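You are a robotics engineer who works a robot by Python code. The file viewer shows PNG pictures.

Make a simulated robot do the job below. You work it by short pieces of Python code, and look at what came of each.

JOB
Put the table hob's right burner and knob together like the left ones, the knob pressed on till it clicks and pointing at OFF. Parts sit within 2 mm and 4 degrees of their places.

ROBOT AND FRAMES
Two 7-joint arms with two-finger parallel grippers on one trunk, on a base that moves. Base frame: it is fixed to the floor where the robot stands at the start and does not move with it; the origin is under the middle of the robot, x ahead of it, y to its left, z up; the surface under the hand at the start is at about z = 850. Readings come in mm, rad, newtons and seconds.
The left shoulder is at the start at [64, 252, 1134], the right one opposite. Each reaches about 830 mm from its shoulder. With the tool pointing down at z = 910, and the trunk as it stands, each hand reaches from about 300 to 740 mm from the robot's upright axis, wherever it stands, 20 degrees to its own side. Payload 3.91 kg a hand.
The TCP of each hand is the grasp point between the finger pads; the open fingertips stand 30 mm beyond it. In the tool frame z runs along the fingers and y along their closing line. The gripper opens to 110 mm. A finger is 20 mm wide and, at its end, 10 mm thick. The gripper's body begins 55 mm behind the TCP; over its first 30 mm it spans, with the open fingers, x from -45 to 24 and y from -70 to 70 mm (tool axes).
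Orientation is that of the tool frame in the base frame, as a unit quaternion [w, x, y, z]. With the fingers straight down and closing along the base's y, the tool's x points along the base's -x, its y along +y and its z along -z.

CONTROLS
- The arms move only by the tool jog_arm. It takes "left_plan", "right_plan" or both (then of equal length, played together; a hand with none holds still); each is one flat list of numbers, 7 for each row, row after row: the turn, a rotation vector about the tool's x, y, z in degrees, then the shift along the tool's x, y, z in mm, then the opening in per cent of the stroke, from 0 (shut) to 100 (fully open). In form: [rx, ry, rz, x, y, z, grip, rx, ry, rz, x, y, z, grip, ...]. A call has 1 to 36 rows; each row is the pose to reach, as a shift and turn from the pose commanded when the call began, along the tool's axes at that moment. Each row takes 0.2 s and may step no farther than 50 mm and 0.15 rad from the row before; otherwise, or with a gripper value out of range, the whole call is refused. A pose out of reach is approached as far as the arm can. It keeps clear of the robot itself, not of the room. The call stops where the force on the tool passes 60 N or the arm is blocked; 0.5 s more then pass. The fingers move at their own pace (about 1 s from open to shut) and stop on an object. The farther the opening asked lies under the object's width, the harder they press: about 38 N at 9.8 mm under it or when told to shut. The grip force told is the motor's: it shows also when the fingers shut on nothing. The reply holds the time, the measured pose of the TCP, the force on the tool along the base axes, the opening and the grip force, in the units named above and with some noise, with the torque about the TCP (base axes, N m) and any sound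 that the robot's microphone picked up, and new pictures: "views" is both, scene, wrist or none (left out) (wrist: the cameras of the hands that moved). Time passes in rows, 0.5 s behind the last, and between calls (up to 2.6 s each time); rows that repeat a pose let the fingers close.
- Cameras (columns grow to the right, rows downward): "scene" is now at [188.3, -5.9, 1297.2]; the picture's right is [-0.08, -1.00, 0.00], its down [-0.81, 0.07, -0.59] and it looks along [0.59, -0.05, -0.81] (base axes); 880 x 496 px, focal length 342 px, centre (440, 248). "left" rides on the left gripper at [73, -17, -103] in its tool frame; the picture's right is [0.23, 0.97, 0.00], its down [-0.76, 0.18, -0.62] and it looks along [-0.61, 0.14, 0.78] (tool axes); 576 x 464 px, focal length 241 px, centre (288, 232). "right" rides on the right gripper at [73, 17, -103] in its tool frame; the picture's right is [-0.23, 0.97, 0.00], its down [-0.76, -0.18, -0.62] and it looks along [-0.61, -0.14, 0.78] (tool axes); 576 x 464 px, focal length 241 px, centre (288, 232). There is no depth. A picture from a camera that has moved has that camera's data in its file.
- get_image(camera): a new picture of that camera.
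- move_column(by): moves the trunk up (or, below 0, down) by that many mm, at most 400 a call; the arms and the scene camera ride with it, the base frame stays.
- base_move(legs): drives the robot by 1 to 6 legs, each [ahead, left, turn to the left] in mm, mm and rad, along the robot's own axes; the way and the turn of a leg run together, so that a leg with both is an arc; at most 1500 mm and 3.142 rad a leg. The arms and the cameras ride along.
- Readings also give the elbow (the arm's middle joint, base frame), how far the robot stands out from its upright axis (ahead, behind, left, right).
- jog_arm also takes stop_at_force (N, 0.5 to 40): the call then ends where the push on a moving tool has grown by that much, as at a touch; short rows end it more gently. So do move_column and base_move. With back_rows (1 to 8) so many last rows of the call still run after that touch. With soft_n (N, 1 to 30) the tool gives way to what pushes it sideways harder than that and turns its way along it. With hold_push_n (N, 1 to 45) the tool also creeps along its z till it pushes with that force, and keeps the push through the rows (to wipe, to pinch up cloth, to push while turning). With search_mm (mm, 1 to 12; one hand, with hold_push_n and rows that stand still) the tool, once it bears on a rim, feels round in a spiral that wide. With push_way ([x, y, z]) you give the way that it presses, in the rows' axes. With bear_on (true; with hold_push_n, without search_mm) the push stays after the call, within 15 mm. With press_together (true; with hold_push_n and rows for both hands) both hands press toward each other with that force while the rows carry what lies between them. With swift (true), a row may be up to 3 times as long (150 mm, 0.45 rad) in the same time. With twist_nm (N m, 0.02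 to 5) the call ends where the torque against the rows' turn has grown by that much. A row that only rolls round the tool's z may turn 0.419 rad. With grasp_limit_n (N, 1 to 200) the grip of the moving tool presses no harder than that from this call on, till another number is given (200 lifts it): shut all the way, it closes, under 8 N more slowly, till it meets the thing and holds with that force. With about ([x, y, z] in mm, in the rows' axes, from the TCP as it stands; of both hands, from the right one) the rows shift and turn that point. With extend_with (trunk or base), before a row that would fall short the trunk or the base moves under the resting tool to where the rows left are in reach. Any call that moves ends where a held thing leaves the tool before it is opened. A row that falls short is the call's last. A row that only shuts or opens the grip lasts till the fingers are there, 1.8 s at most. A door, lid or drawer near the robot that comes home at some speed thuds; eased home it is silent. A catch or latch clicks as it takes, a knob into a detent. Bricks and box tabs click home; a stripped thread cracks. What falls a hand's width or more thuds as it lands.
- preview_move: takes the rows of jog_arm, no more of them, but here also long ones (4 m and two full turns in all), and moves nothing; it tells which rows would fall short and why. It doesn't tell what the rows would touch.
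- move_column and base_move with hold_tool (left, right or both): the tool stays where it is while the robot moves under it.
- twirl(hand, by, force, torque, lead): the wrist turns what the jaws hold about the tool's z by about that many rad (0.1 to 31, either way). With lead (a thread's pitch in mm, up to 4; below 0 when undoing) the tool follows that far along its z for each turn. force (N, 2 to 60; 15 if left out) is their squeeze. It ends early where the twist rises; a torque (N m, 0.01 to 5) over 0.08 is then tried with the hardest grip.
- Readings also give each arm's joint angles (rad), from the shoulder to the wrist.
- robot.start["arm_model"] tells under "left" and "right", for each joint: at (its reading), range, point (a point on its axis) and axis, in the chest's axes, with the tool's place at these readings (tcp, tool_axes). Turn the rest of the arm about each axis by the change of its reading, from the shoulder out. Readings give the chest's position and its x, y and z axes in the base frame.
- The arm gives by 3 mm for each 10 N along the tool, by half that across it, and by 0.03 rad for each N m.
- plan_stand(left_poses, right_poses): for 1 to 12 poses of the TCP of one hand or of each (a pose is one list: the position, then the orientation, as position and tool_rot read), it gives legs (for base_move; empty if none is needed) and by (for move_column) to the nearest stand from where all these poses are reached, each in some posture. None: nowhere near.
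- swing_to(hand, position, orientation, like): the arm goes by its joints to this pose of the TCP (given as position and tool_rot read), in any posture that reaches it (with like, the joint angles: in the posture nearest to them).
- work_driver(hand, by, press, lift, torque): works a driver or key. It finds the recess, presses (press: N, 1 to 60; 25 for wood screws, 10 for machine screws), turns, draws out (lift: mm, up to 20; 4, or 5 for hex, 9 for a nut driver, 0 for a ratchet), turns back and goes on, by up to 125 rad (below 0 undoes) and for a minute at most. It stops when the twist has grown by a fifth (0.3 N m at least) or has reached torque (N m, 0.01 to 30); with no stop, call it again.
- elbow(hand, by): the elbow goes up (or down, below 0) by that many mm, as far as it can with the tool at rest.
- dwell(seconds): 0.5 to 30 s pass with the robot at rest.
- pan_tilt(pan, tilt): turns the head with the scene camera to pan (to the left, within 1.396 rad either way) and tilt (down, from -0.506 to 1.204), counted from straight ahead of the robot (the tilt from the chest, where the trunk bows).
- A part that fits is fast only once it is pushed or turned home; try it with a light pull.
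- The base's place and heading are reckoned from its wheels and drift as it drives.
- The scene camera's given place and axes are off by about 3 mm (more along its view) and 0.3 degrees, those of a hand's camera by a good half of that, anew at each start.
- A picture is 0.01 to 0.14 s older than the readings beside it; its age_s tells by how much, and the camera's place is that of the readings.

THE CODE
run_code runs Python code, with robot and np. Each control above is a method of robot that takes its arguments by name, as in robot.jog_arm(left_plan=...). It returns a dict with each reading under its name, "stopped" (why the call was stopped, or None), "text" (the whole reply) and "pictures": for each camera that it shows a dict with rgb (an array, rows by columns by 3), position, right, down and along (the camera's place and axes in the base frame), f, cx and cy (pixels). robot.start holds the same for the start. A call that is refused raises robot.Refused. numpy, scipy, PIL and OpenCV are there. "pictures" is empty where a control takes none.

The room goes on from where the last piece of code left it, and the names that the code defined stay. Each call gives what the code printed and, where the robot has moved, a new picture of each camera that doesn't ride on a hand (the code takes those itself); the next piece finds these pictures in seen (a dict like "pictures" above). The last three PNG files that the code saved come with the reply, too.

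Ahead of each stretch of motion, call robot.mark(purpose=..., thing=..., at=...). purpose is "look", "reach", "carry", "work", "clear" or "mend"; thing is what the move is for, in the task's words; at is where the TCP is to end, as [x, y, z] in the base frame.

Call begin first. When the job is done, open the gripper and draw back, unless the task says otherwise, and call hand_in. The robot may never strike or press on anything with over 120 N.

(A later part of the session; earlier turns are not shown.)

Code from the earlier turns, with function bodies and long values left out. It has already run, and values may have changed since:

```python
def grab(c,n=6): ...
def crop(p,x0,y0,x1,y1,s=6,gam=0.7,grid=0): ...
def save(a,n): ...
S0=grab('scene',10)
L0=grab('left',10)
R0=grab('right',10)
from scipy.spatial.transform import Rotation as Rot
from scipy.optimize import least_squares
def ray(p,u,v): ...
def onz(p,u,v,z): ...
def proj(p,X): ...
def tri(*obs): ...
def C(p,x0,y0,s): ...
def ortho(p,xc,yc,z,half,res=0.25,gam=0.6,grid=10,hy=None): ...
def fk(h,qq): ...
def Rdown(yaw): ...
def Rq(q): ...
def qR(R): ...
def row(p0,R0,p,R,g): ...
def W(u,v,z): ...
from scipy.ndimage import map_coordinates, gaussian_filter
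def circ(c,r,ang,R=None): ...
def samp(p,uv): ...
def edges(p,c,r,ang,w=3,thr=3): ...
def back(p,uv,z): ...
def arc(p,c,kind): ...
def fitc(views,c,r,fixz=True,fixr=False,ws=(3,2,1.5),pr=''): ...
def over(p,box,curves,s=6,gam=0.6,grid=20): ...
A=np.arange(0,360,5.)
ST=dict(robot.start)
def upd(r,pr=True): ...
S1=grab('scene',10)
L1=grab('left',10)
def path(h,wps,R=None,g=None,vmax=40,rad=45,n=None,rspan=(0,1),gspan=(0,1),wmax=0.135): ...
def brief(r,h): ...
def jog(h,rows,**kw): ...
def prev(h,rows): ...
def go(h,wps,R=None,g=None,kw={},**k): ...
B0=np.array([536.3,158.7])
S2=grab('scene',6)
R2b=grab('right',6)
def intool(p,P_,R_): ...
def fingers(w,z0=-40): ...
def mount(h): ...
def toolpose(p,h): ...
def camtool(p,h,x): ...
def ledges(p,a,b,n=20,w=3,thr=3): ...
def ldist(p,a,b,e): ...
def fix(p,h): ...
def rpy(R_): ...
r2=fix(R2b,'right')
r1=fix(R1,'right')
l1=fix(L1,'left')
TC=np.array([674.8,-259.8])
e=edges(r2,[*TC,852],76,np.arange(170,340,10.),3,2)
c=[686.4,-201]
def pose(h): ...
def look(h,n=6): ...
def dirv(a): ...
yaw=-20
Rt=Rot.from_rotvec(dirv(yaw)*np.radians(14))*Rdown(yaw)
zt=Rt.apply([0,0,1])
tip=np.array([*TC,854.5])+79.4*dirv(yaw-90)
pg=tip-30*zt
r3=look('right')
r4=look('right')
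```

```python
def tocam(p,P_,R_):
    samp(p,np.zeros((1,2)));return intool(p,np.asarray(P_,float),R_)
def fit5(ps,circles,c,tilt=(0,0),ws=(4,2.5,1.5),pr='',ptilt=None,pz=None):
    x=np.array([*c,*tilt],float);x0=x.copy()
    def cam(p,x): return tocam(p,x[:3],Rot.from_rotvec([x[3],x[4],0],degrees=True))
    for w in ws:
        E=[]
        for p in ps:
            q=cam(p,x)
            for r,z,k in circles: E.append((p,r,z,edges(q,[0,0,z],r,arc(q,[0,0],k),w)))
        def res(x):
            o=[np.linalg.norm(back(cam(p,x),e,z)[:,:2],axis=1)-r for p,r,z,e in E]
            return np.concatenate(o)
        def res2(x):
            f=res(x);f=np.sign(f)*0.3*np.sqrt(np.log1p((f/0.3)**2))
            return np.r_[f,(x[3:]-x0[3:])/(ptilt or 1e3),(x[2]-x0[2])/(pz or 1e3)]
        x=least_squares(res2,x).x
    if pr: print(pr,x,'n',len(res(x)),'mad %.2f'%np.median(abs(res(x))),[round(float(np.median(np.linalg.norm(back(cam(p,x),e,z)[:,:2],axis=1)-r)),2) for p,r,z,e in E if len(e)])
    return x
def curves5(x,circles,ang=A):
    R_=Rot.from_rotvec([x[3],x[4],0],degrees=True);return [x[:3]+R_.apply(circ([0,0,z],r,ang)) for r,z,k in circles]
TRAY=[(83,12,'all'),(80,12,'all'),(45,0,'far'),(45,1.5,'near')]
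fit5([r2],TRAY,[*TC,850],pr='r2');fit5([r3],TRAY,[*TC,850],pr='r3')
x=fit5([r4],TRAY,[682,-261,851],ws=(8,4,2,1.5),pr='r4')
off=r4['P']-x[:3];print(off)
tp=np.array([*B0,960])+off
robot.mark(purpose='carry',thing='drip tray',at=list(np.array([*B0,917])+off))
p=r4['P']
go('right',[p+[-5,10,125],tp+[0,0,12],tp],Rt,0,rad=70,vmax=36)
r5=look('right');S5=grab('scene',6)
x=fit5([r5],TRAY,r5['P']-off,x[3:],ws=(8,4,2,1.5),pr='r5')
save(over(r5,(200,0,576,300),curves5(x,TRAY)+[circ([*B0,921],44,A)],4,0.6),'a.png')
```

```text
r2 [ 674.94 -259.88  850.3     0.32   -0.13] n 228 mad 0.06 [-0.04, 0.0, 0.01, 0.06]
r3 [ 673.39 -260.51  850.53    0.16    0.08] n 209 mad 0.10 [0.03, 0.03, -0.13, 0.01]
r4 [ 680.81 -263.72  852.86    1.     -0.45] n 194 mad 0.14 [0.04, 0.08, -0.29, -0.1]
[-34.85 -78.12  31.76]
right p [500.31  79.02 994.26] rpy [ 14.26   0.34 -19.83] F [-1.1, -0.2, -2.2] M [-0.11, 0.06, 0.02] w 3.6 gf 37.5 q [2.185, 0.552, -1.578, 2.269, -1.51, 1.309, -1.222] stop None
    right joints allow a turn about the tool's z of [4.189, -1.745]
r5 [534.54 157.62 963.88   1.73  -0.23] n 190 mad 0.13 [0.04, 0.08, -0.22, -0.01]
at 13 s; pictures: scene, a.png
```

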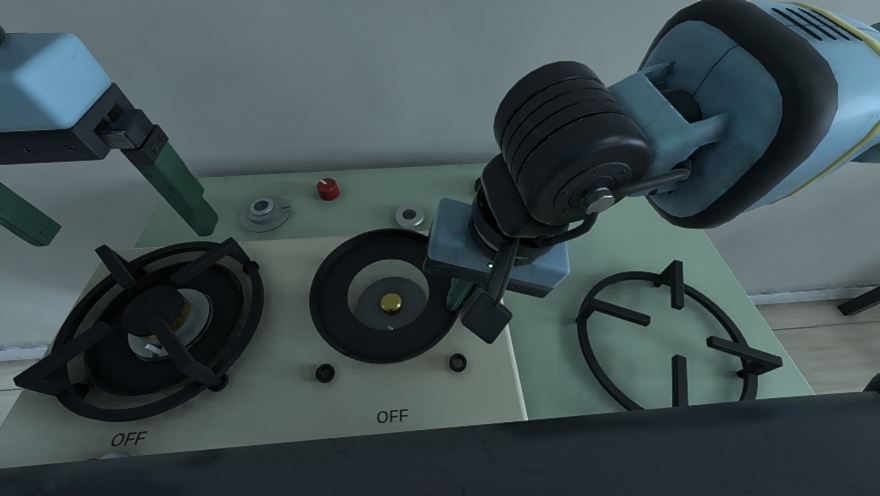

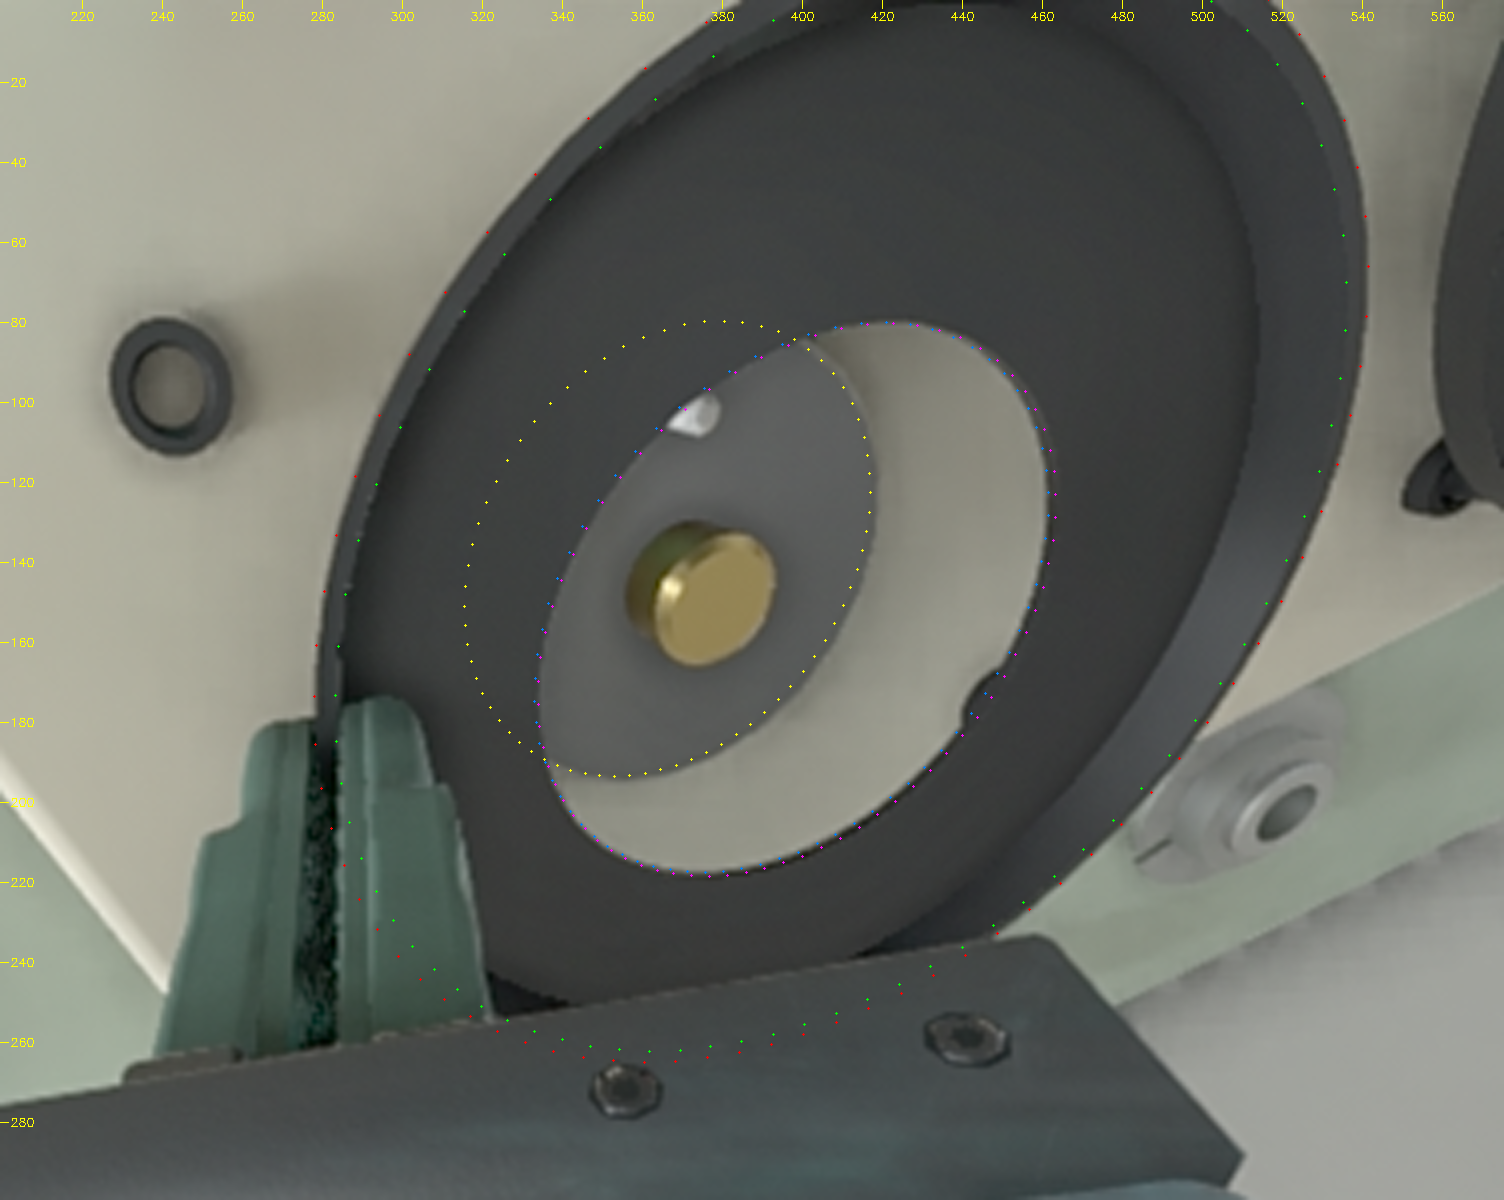

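```python
def aim(p,x,target,dyaw=0,level=1.0):
    dR=Rot.from_euler('z',dyaw,degrees=True)*Rot.from_rotvec([-x[3]*level,-x[4]*level,0],degrees=True)
    return np.array(target,float)+dR.apply(p['P']-x[:3]),dR*p['R']
s=fitc([(r5,np.arange(-10,130,3.))],[*B0,921],44,fixr=True,pr='seat')
fitc([(r5,'far')],[*B0,935],11.5,pr='jet')
tp,Rn=aim(r5,x,[*s[:2],925.5],level=0.85)
go('right',[tp],Rn,0,n=4)
r6=look('right')
x=fit5([r6],TRAY,[*s[:2],925.5],ws=(4,2,1.5),pr='r6')
j=fitc([(r6,'far')],[*B0,935],11.5,pr='jet');j2=fitc([(r6,'near')],[*B0,921],12,pr='jet foot')
save(over(r6,(300,50,500,240),curves5(x,TRAY)+[circ([*s[:2],921],44,A),circ(j[:3],j[3],A[::3]),circ(j2[:3],j2[3],A[::3])],6,0.6),'a.png')
S6=grab('scene',6);save(crop(S6,310,235,480,385,7,0.5),'b.png')
```

```text
seat [538.73 159.81 921.    44.  ] n 47 mad 0.13
jet [538.36 159.77 935.    12.21] n 51 mad 0.11
right p [503.36  81.96 959.24] rpy [ 13.25  -0.23 -19.81] F [0.5, 0.6, 1.3] M [0.05, 0.01, 0.0] w 3.5 gf 38.2 q [2.124, 0.525, -1.639, 2.257, -1.614, 1.29, -1.206] stop None
    right joints allow a turn about the tool's z of [4.189, -1.745]
r6 [538.34 160.08 928.03   0.05  -2.81] n 147 mad 0.17 [-0.04, 0.08, -0.05, -0.04]
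jet [539.37 160.51 935.    10.58] n 50 mad 0.06
jet foot [538.26 159.8  921.    12.25] n 51 mad 0.08
at 15 s; pictures: scene, a.png, b.png
```

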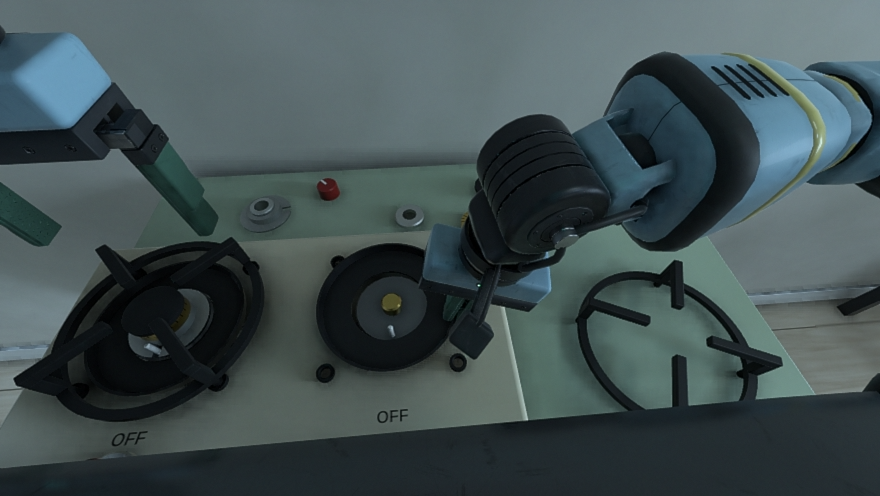

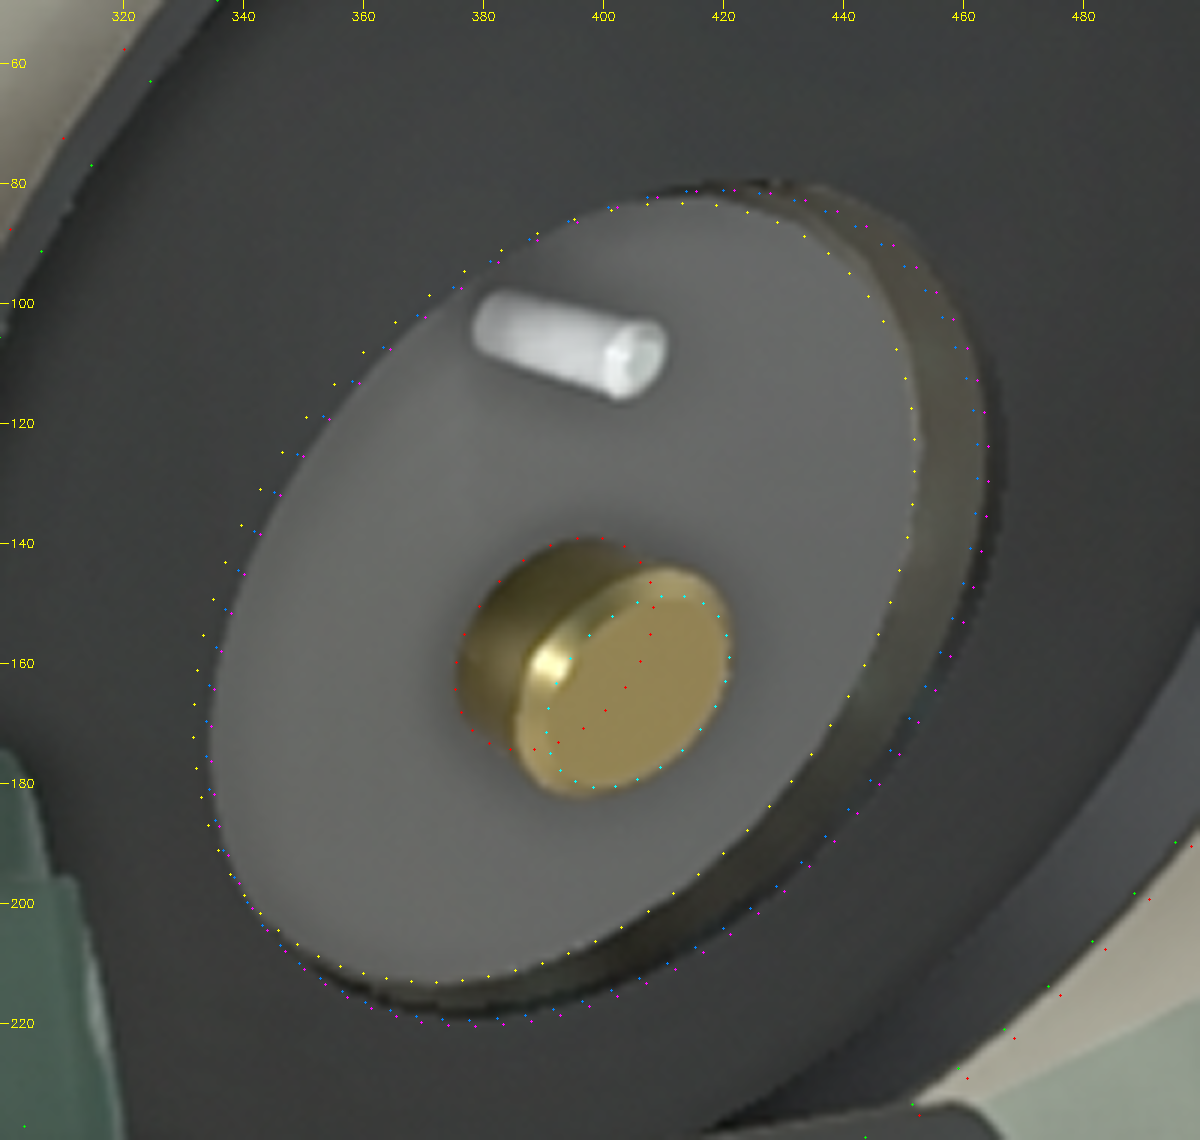

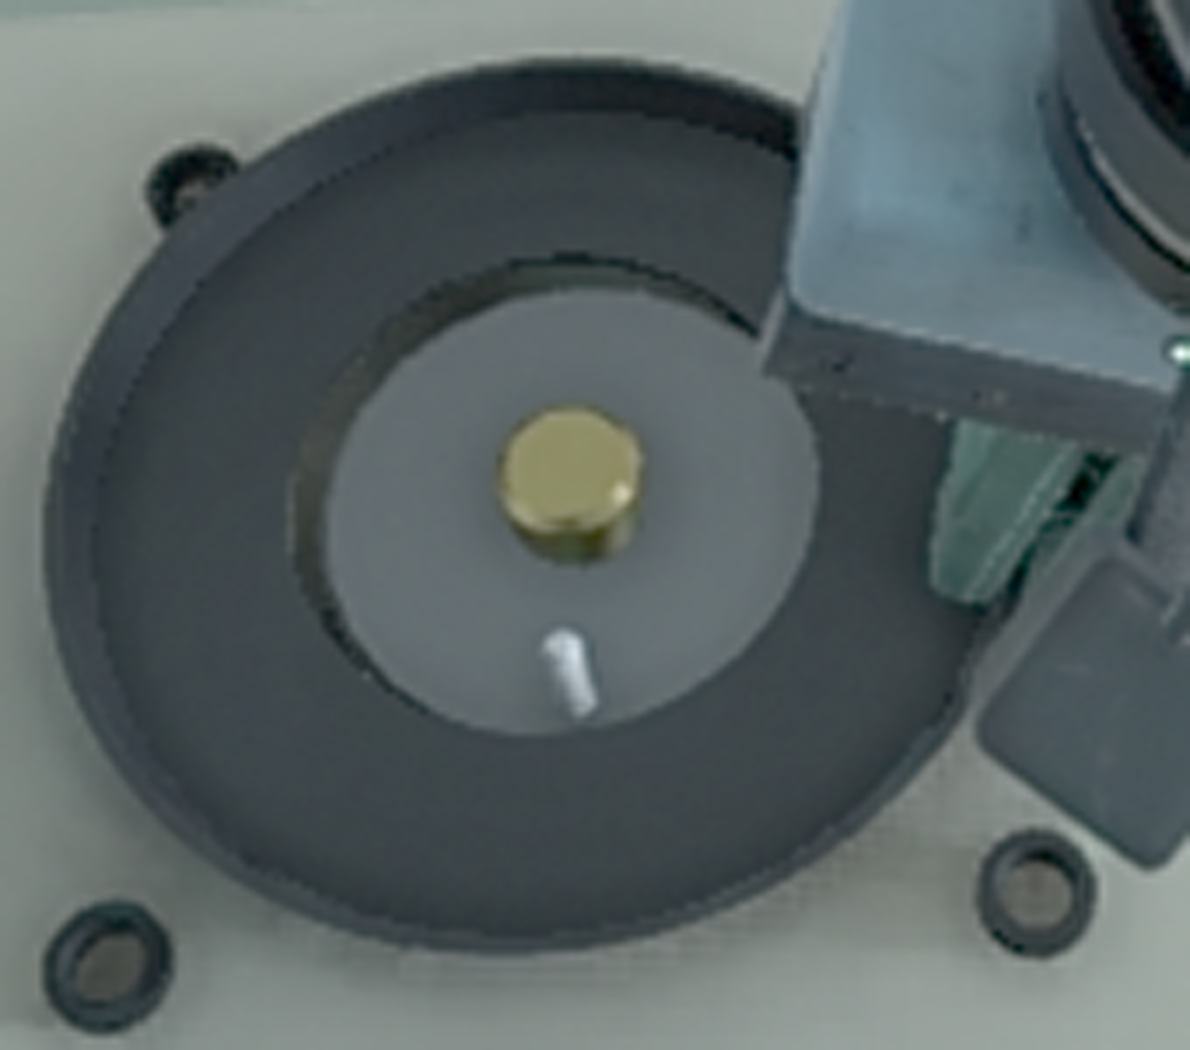

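```python
def carry(x,pa,pb):
    dR=pb['R']*pa['R'].inv();c=pb['P']+dR.apply(x[:3]-pa['P']);n=(dR*Rot.from_rotvec([x[3],x[4],0],degrees=True)).apply([0,0,1])
    return np.array([*c,-np.degrees(np.arcsin(n[1])),np.degrees(np.arcsin(n[0]))])
x5=fit5([r5],TRAY,[534.5,157.6,963.9],(1.7,-.2),ws=(2,1.5),pr='r5')
x=carry(x5,r5,r6);print(x)
fit5([r6],TRAY,x[:3],x[3:],ws=(1.5,1.2),pr='r6')
s=fitc([(r6,np.arange(-10,130,3.))],[538.5,159.8,921],44,fixr=True,pr='seat',ws=(2,1.5))
BR=np.array([538.4,159.9])
tp,Rn=aim(r6,x,[*BR,914.5],level=0.7)
go('right',[tp],Rn,0,n=8,kw=dict(stop_at_force=4))
r7=look('right');x=carry(x5,r5,r7);print(x)
save(over(r7,(260,0,560,260),curves5(x,TRAY)[:1]+[circ([*BR,921],44,A[::2])],5,0.5),'a.png')
S6=grab('scene',6);save(crop(S6,310,235,480,385,7,0.5),'b.png')
```

```text
r5 [534.54 157.63 963.89   1.72  -0.24] n 190 mad 0.13 [0.04, 0.08, -0.21, -0.01]
[537.67 159.96 927.42   0.58  -0.43]
r6 [537.22 160.27 928.5    1.11  -0.49] n 128 mad 0.11 [0.05, 0.06, -0.06, -0.06]
seat [538.64 160.18 921.    44.  ] n 41 mad 0.17
right p [503.55  82.5  957.04] rpy [ 13.37  -0.14 -19.91] F [0.3, 0.8, 1.1] M [-0.04, -0.01, 0.01] w 3.6 gf 37.9 q [2.129, 0.527, -1.637, 2.26, -1.611, 1.29, -1.204] stop stopped in row 4 (right hand): the force on the tool changed by as much as was asked; the commanded pose now lies on the row's line, as far along as the tool got
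    right joints allow a turn about the tool's z of [4.189, -1.745]
    stopped in row 4 (right hand) the force on the tool changed by as much as was asked; the commanded pose now lies on the row's line, as far along as the tool got
[537.97 160.51 925.39   0.72  -0.39]
at 16 s; pictures: scene, a.png, b.png
```

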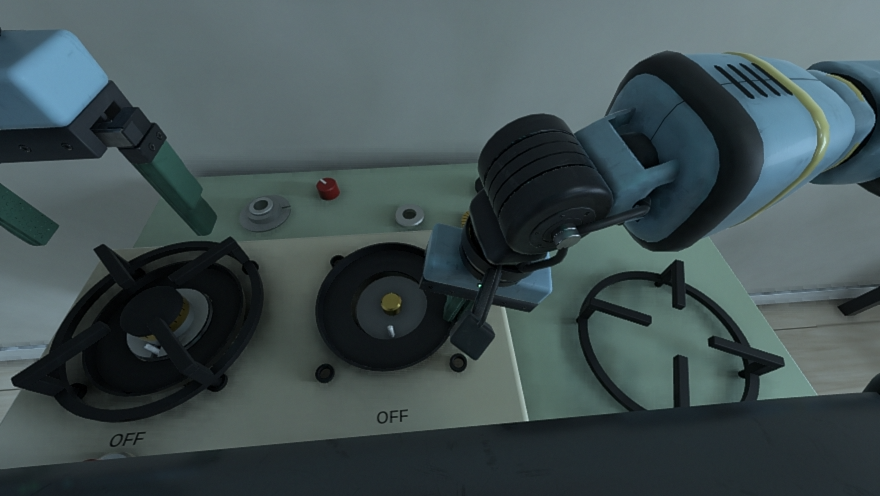

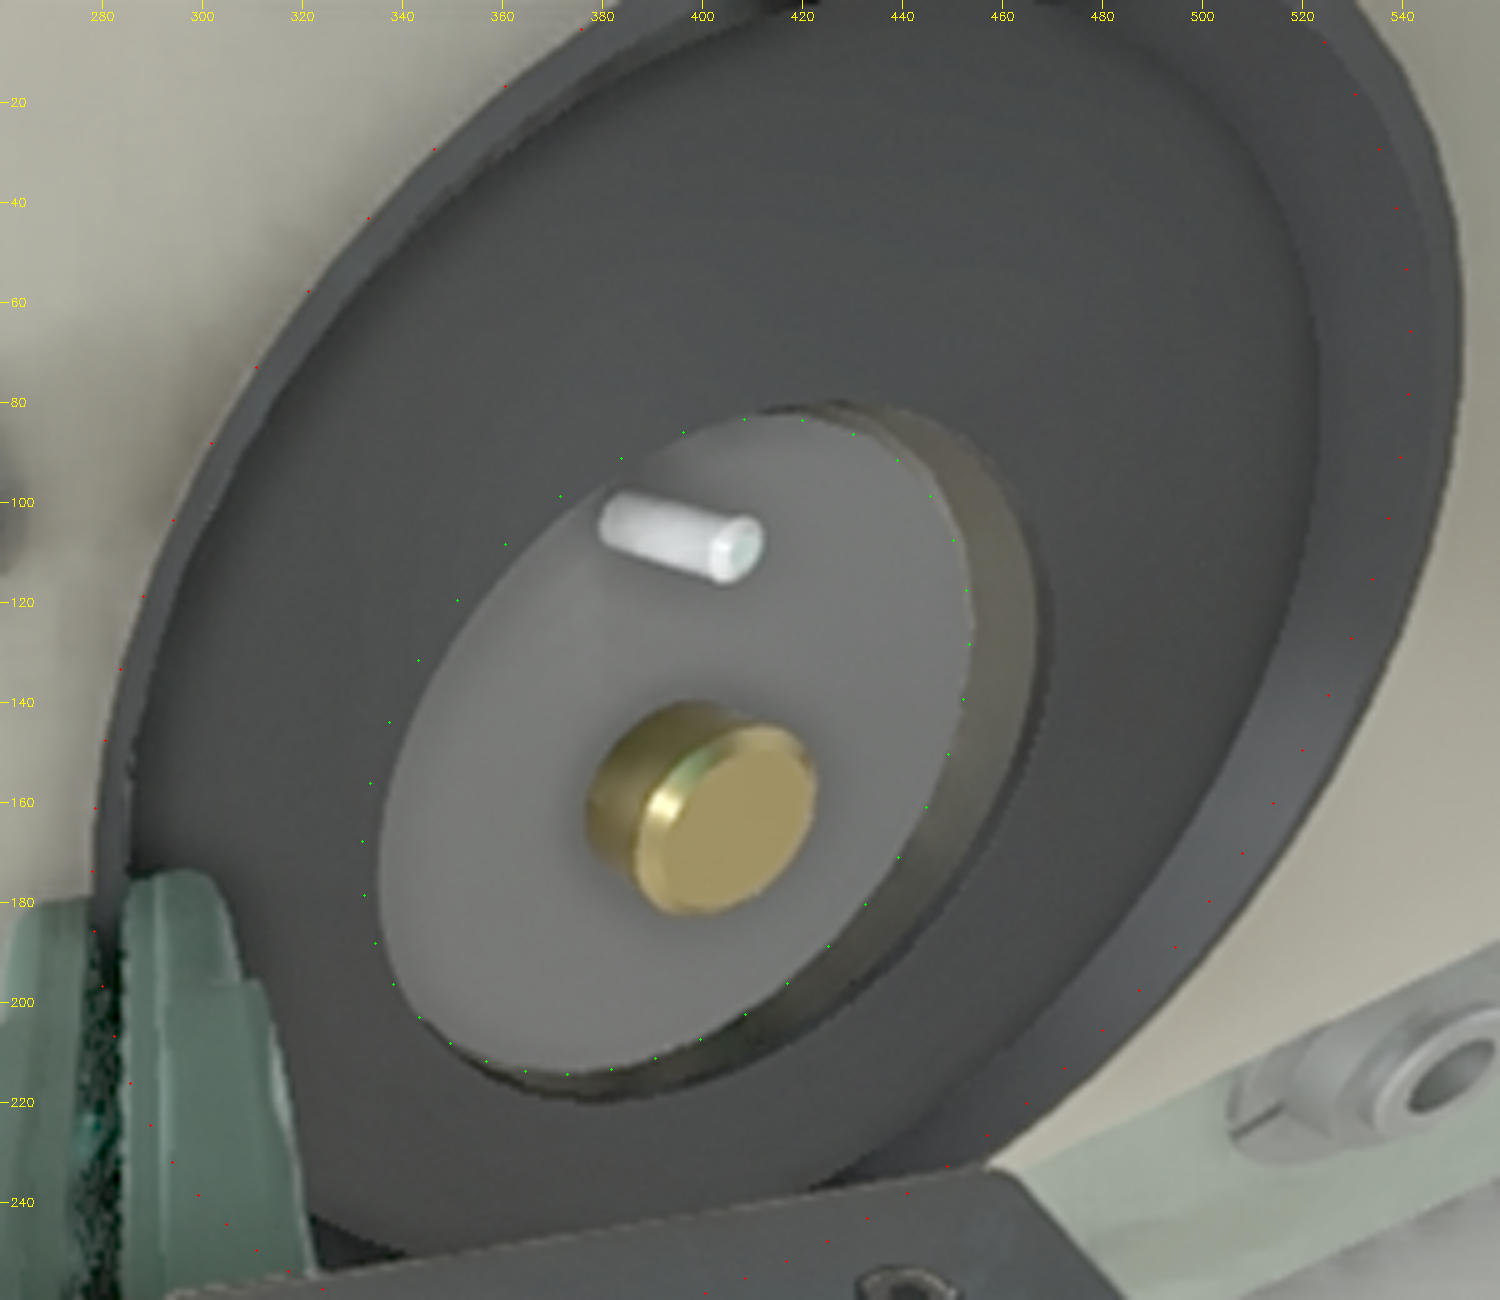

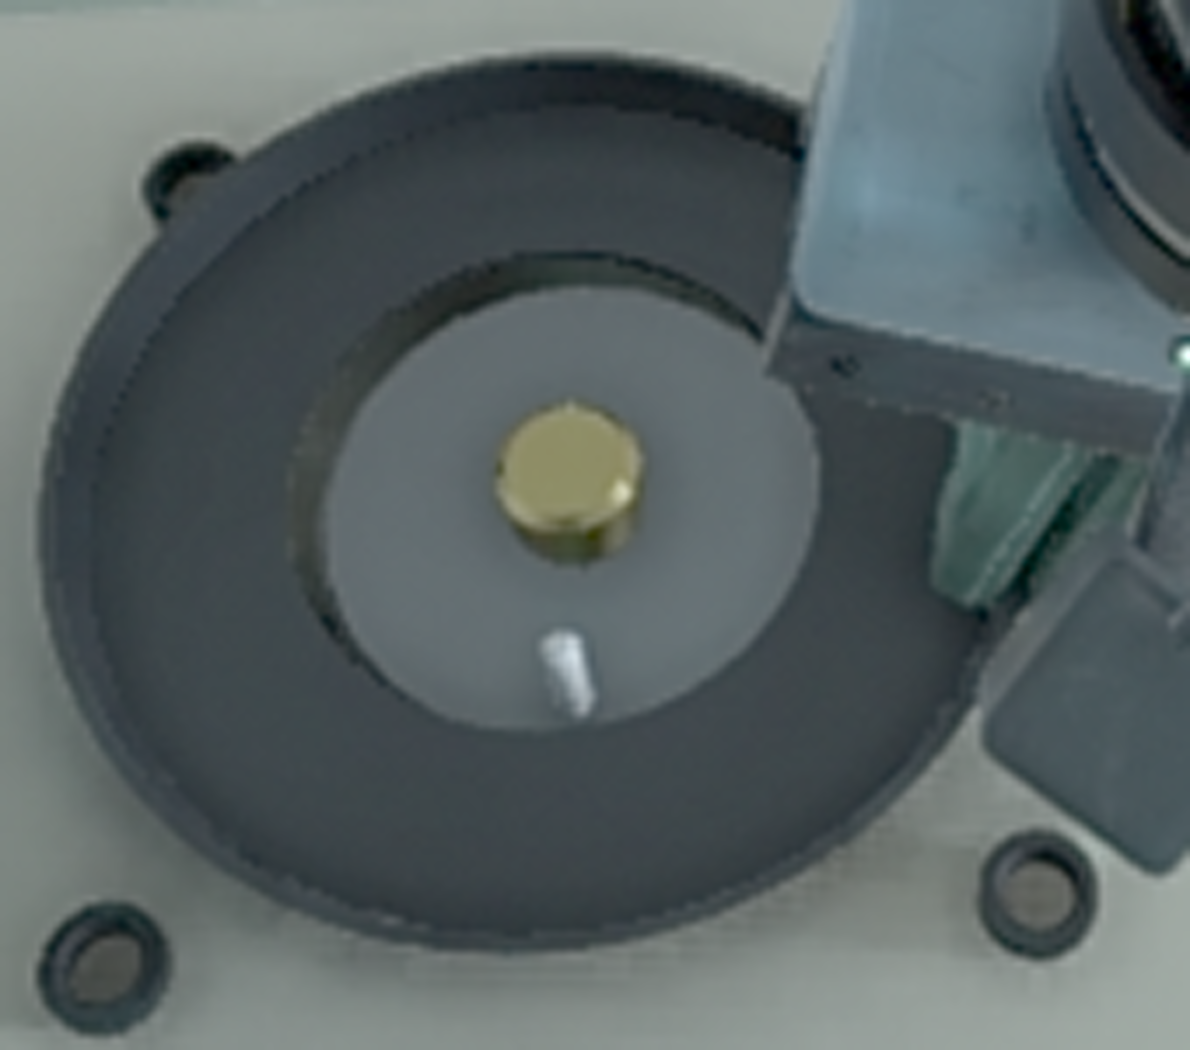

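```python
print(r5['position'],r6['position'],r7['position'])
ar=np.arange(-10,130,3.)
fitc([(r5,ar),(r6,ar),(r7,ar)],[538.6,160,921],44,fixz=False,pr='seat',ws=(2,1.5))
fitc([(r5,'near'),(r6,'near'),(r7,'near')],[538.3,159.8,921],12.2,fixz=False,pr='jet foot',ws=(2,1.5))
fitc([(r1,'far'),(l1,'far'),(S1,'far')],[536.3,158.7,921],44,fixz=False,pr='seat 1',ws=(2,1.5))
fitc([(r1,'far'),(l1,'far')],[536.3,158.7,921],44,fixz=False,pr='seat 1 rl',ws=(2,1.5))
fitc([(r1,'far'),(r5,ar),(r6,ar)],[537.3,159.2,921],44,fixz=False,pr='seat r1 r5 r6',ws=(3,2,1.5))
for n,p in [('S1',S1),('S2',S2),('S5',S5),('S6',S6)]:
    print(n,p['position'],p['along']*1000);fitc([(p,'near')],[536.3,158.7,921],12,fixr=True,pr='  jet foot',ws=(2,1.5))
x=fit5([r7],TRAY,[538,160.5,929],(3,-1),ws=(6,3,1.5,1.2),pr='r7')
fit5([S6],[(83,12,np.arange(-20,220,3.))],[538,160.5,929],(3,-1),ws=(4,2,1.5),pr='S6',ptilt=0.5)
print(ST['text'])
```

```text
[ 430.07   95.74 1100.4 ] [ 432.76  100.78 1064.79] [ 433.07  101.17 1062.69]
seat [538.56 159.92 920.8   44.21] n 124 mad 0.26
jet foot [542.42 162.23 915.05  12.65] n 152 mad 0.13
seat 1 [536.94 159.12 919.43  45.02] n 130 mad 0.31
seat 1 rl [536.48 160.17 920.97  44.82] n 92 mad 0.23
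seat r1 r5 r6 [536.69 159.11 922.13  44.85] n 130 mad 0.14
S1 [ 342.3  145.1 1297.3] [ 572.7 -136.1 -808.4]
  jet foot [537.75 158.48 921.    12.  ] n 35 mad 0.13
S2 [ 343.2  145.3 1296.7] [ 572.3 -136.2 -808.7]
  jet foot [537.89 158.66 921.    12.  ] n 38 mad 0.13
S5 [ 341.6  145.3 1301.4] [ 572.2 -136.1 -808.8]
  jet foot [537.9  158.75 921.    12.  ] n 44 mad 0.15
S6 [ 342.2  145.4 1299.5] [ 572.3 -136.1 -808.7]
  jet foot [537.52 158.35 921.    12.  ] n 38 mad 0.11
r7 [538.04 160.69 928.93   2.31  -2.04] n 142 mad 0.17 [-0.06, -0.05, 0.09, 0.1]
S6 [539.07 161.48 926.98   2.88  -0.98] n 76 mad 0.11 [-0.0]
clock: 15.8
left_position: [557.5, 343.9, 1125.2]
left_tool_rot: [0.0, 0.076, 0.997, 0.0]
left_wrist_force: [0.1, 0.4, 0.0]
left_moment: [-0.02, 0.0, -0.01]
left_grip_width: 110.3
left_grasp_force: 0.1
left_joint angles: [2.281, 0.901, -1.227, 2.155, 2.011, -1.916, 1.358]
left_elbow: [514.5, 623.7, 1196.9]
right_position: [503.4, 81.7, 957.6]
right_tool_rot: [0.022, 0.171, 0.978, 0.114]
right_wrist_force: [0.3, 0.8, 1.1]
right_moment: [-0.04, -0.01, 0.01]
right_grip_width: 3.6
right_grasp_force: 37.9
right_joint angles: [2.129, 0.527, -1.637, 2.26, -1.611, 1.29, -1.204]
right_elbow: [457.8, -265.1, 1159.6]
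right joints allow a turn about the tool's z of: [4.189, -1.745]
trunk travel left (down, up): [-401.0, 113.0]
robot x, y, heading: [158.9, 182.0, -0.151]
stands out: [427.0, 291.0, 567.0, 455.0]
chest position: [203.8, 172.5, 1144.5]
chest axes: [[0.8816, -0.1358, -0.4521], [0.1523, 0.9883, 0.0], [0.4468, -0.0689, 0.892]]
head pan, tilt: [-0.08, 0.942]
stopped in row 4 (right hand): the force on the tool changed by as much as was asked; the commanded pose now lies on the row's line, as far along as the tool got
at 16 s; pictures: none, as the robot has not moved
```

```python
def line2d(p,a,b,n=40,w=4):
    a,b=np.array(a,float),np.array(b,float);uv=np.linspace(a,b,n);t=(b-a)/np.linalg.norm(b-a);nn=np.array([t[1],-t[0]])
    s=np.arange(-w,w+.01,.1);G=uv[:,None]+s[None,:,None]*nn
    g=gaussian_filter(np.linalg.norm(samp(p,G+.8*nn)-samp(p,G-.8*nn),axis=-1),(0,3),mode='nearest');i=g.argmax(1)
    return s[i],uv+s[i][:,None]*nn
for n,p,a,b in [('r2 table edge',R2b,(45,3),(205,262)),('r4 table edge',r4,(25,3),(236,250)),('R0 edge',R0,(110,3),(186,196)),('r rail',R2b,(85,343),(490,294)),
   ('L0 table',L0,(200,2),(518,165)),('L0 hob',L0,(165,21),(510,188)),('L1 hob',L1,(543,3),(412,205)),
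   ('S0 back',S0,(190,114),(480,127)),('S1 back',S1,(210,176),(650,153)),('S1 right',S1,(655,157),(818,395)),('S0 front',S0,(3,379),(540,416))]:
    print(n,line2d(p,a,b,24)[0])
```

```text
r2 table edge [ 1.1  1.1  1.1 -1.   1.3 -1.  -1.  -0.9 -0.8 -0.8 -0.7 -0.7 -0.6 -0.3 -0.4 -0.3 -0.4 -0.3 -0.2 -0.3  1.9  1.9  1.9  2. ]
r4 table edge [ 1.9  2.   1.9  1.8 -1.5  1.6  1.7  1.7 -1.8 -1.8 -1.9 -1.7 -1.9 -2.  -2.  -2.  -2.  -2.  -2.2 -2.  -2.1 -2.2  0.2  0.1]
R0 edge [ 0.7  0.8  0.8  0.7  0.9  0.8 -1.2 -1.3 -1.1 -1.1 -1.3 -1.  -1.1 -1.2 -1.3 -1.  -1.2 -1.1 -1.1 -1.   0.7 -0.9 -1.  -1.2]
r rail [-4.  -4.  -4.  -4.  -4.  -4.  -4.  -3.8 -3.7 -3.4 -3.3 -3.2 -3.  -2.8 -2.7 -2.6 -2.4 -2.3 -2.3 -2.1 -1.9 -1.7 -1.7 -1.5]
L0 table [0.8 2.5 2.6 2.7 2.7 2.8 0.8 2.9 2.8 3.  3.1 3.1 3.2 3.2 3.3 3.4 0.  0.1 0.3 0.3 0.4 0.7 0.9 1. ]
L0 hob [-1.2 -1.  -0.7 -0.5 -0.2 -0.4 -0.3 -0.1  0.2  0.4  0.6  1.   1.1  1.3  1.2  1.3  1.5  1.8  2.   2.3  2.5  2.6  2.7 -0.9]
L1 hob [ 0.2  0.4  0.4  0.2  0.   0.3  0.2  0.   0.   0.  -0.1 -0.2 -0.2 -0.1 -0.3 -0.3 -0.3 -0.3 -0.3 -0.2 -0.4 -0.4 -0.4 -0.4]
S0 back [-0.1  0.6  0.1  0.5  0.2  0.2  0.3  0.   0.2  0.3  0.4  0.1  0.3  0.4  0.2  0.3  0.2  0.4  0.3  0.2  0.4  0.3  0.2  0.2]
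S1 back [ 0.   0.  -0.1 -0.1 -0.2 -0.1 -0.2 -0.1 -0.2 -0.1 -0.3 -0.2 -0.4 -0.3 -0.4 -0.3 -0.5 -0.4 -0.5 -0.5 -0.5 -0.6 -0.6 -0.9]
S1 right [-0.6 -1.1 -0.9 -0.7 -0.3 -0.8  0.7  0.6  0.5  0.6  1.   0.9  0.7  1.  -0.5  0.9  0.9  1.   1.2  1.3  1.5  1.5  1.4 -3.5]
S0 front [ 0.1 -0.1 -0.6 -0.5 -2.4 -1.1 -1.6 -1.9 -2.3 -1.9 -2.  -2.2 -2.3  3.4  2.3 -3.5  4.  -4.  -4.  -4.   0.6  0.9 -4.  -4. ]
at 16 s; pictures: none, as the robot has not moved
```

```python
def rel(h,d,dR=None,g=None,n=3,about=None,**kw):
    p,R_=pose(h);dR=dR or Rot.identity();t=p+np.array(d,float)
    if about is not None: t=t+dR.apply(p-about)-(p-about)
    return jog(h,path(h,[t],dR*R_,g,n=n),**kw)
robot.mark(purpose='carry',thing='drip tray',at=[499.6,79.6,951])
rel('right',[-3.9,-2.8,0.8],n=2)
r8=look('right');S8=grab('scene',8)
x=fit5([r8],TRAY[:2],[534.2,157.9,928],(1.5,-1),ws=(6,3,1.5,1.2),pr='r8')
save(over(r8,(260,0,560,260),curves5(x,TRAY)[:1],5,0.5),'a.png')
save(crop(S8,310,235,480,385,7,0.5),'b.png')
```

```text
right p [499.09  79.23 957.53] rpy [ 12.89  -0.25 -19.81] F [-0.8, 0.0, -1.9] M [-0.11, 0.05, 0.05] w 3.6 gf 38.3 q [2.133, 0.534, -1.639, 2.274, -1.609, 1.295, -1.197] stop None
    right joints allow a turn about the tool's z of [4.189, -1.745]
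r8 [532.19 157.17 928.76   1.12  -0.1 ] n 66 mad 0.12 [0.01, 0.01]
at 17 s; pictures: scene, a.png, b.png
```

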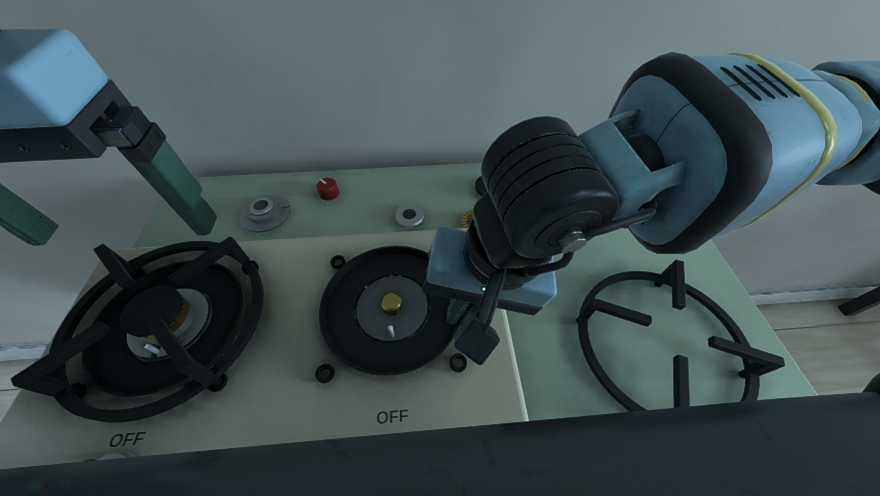

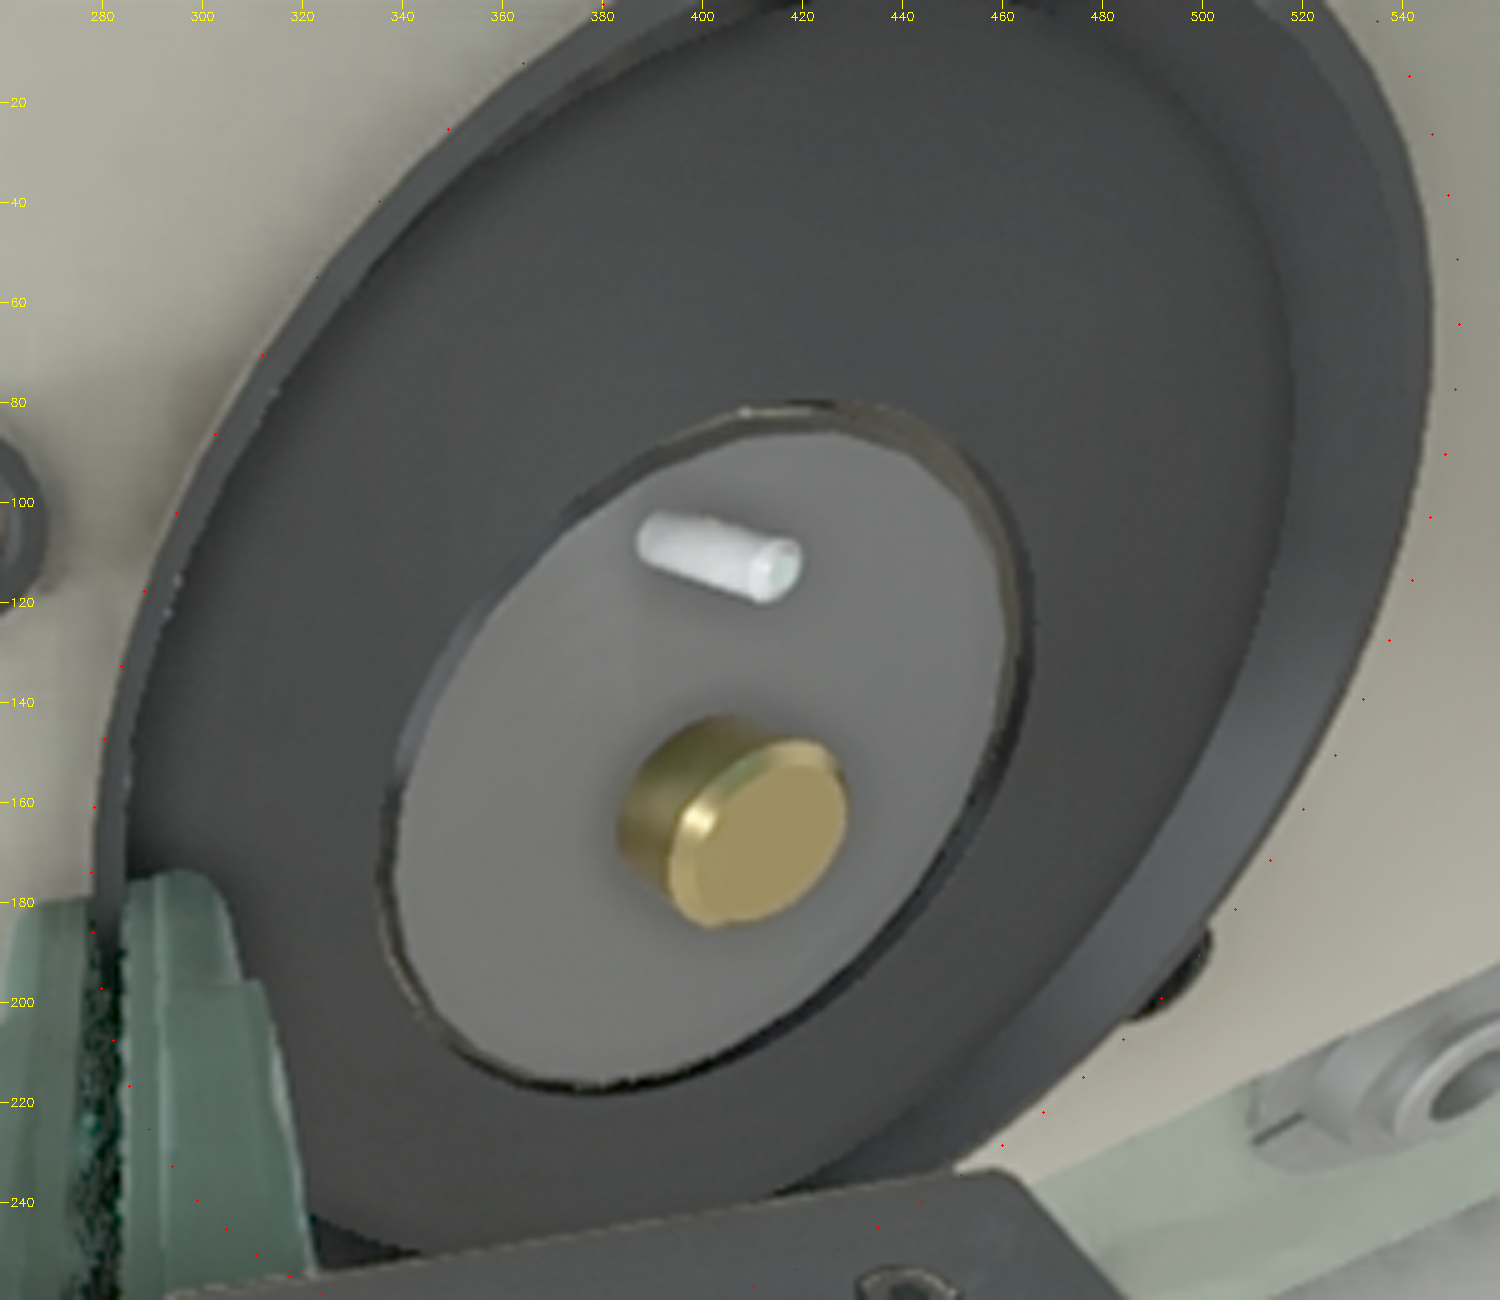

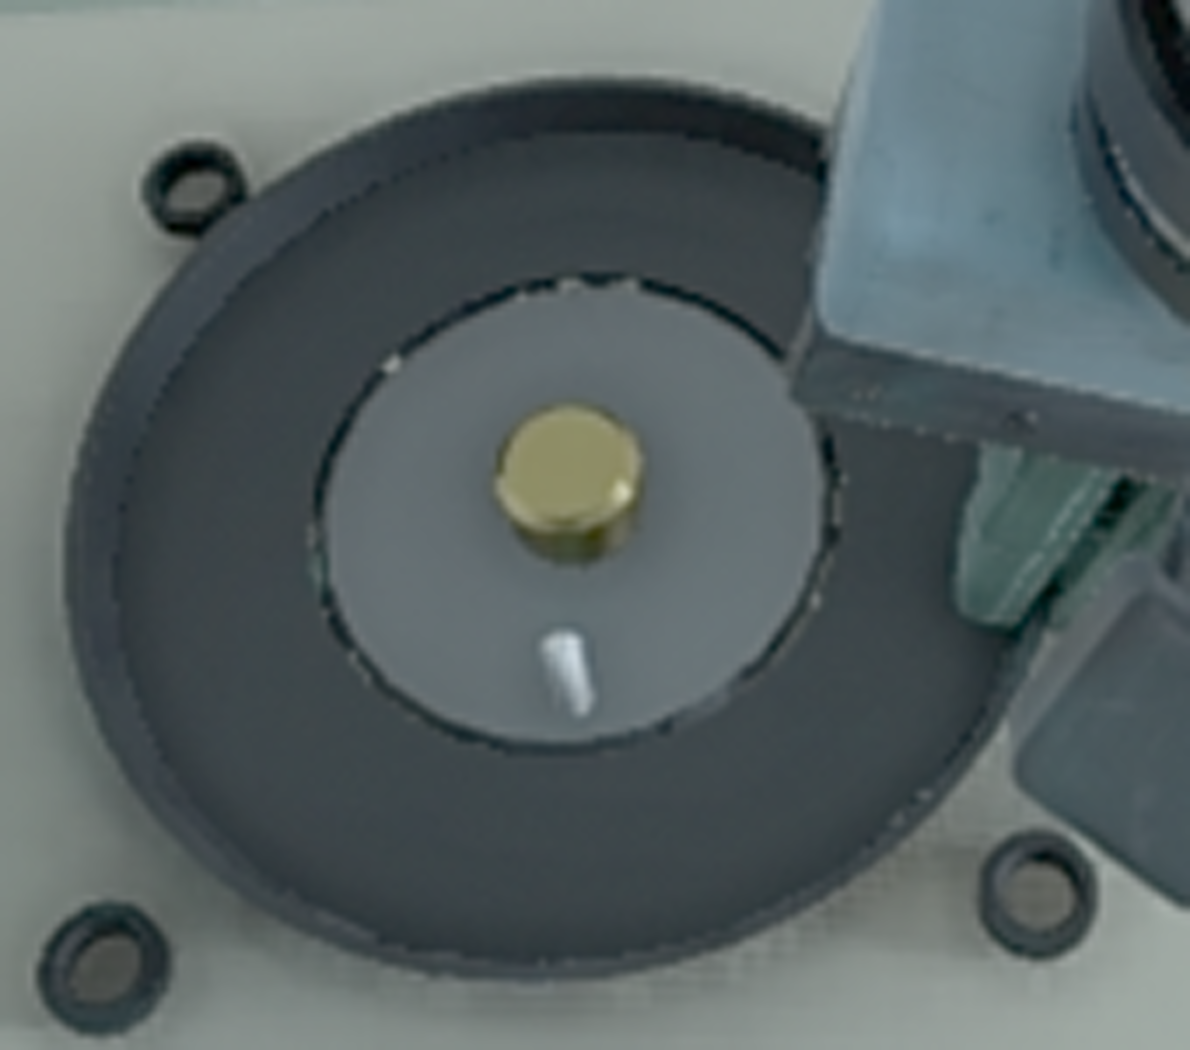

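```python
rel('right',[0.4,0,-9],n=6,stop_at_force=5)
r9=look('right');S9=grab('scene',8)
x=fit5([r9],TRAY[:2],[534.2,157.5,922],(1,-.5),ws=(6,3,1.5,1.2),pr='r9')
save(over(r9,(260,0,560,260),curves5(x,TRAY)[:1],5,0.5),'a.png')
save(crop(S9,310,235,480,385,7,0.5),'b.png')
```

```text
right p [500.96  78.78 952.25] rpy [ 13.03   0.05 -19.78] F [-0.3, 0.7, -0.1] M [-0.08, 0.07, 0.0] w 3.7 gf 37.3 q [2.121, 0.536, -1.644, 2.272, -1.62, 1.292, -1.201] stop stopped in row 5 (right hand): the force on the tool changed by as much as was asked; the commanded pose now lies on the row's line, as far along as the tool got
    right joints allow a turn about the tool's z of [4.189, -1.745]
    stopped in row 5 (right hand) the force on the tool changed by as much as was asked; the commanded pose now lies on the row's line, as far along as the tool got
r9 [535.06 157.09 921.93   1.8   -0.54] n 88 mad 0.09 [-0.04, 0.06]
at 18 s; pictures: scene, a.png, b.png
```

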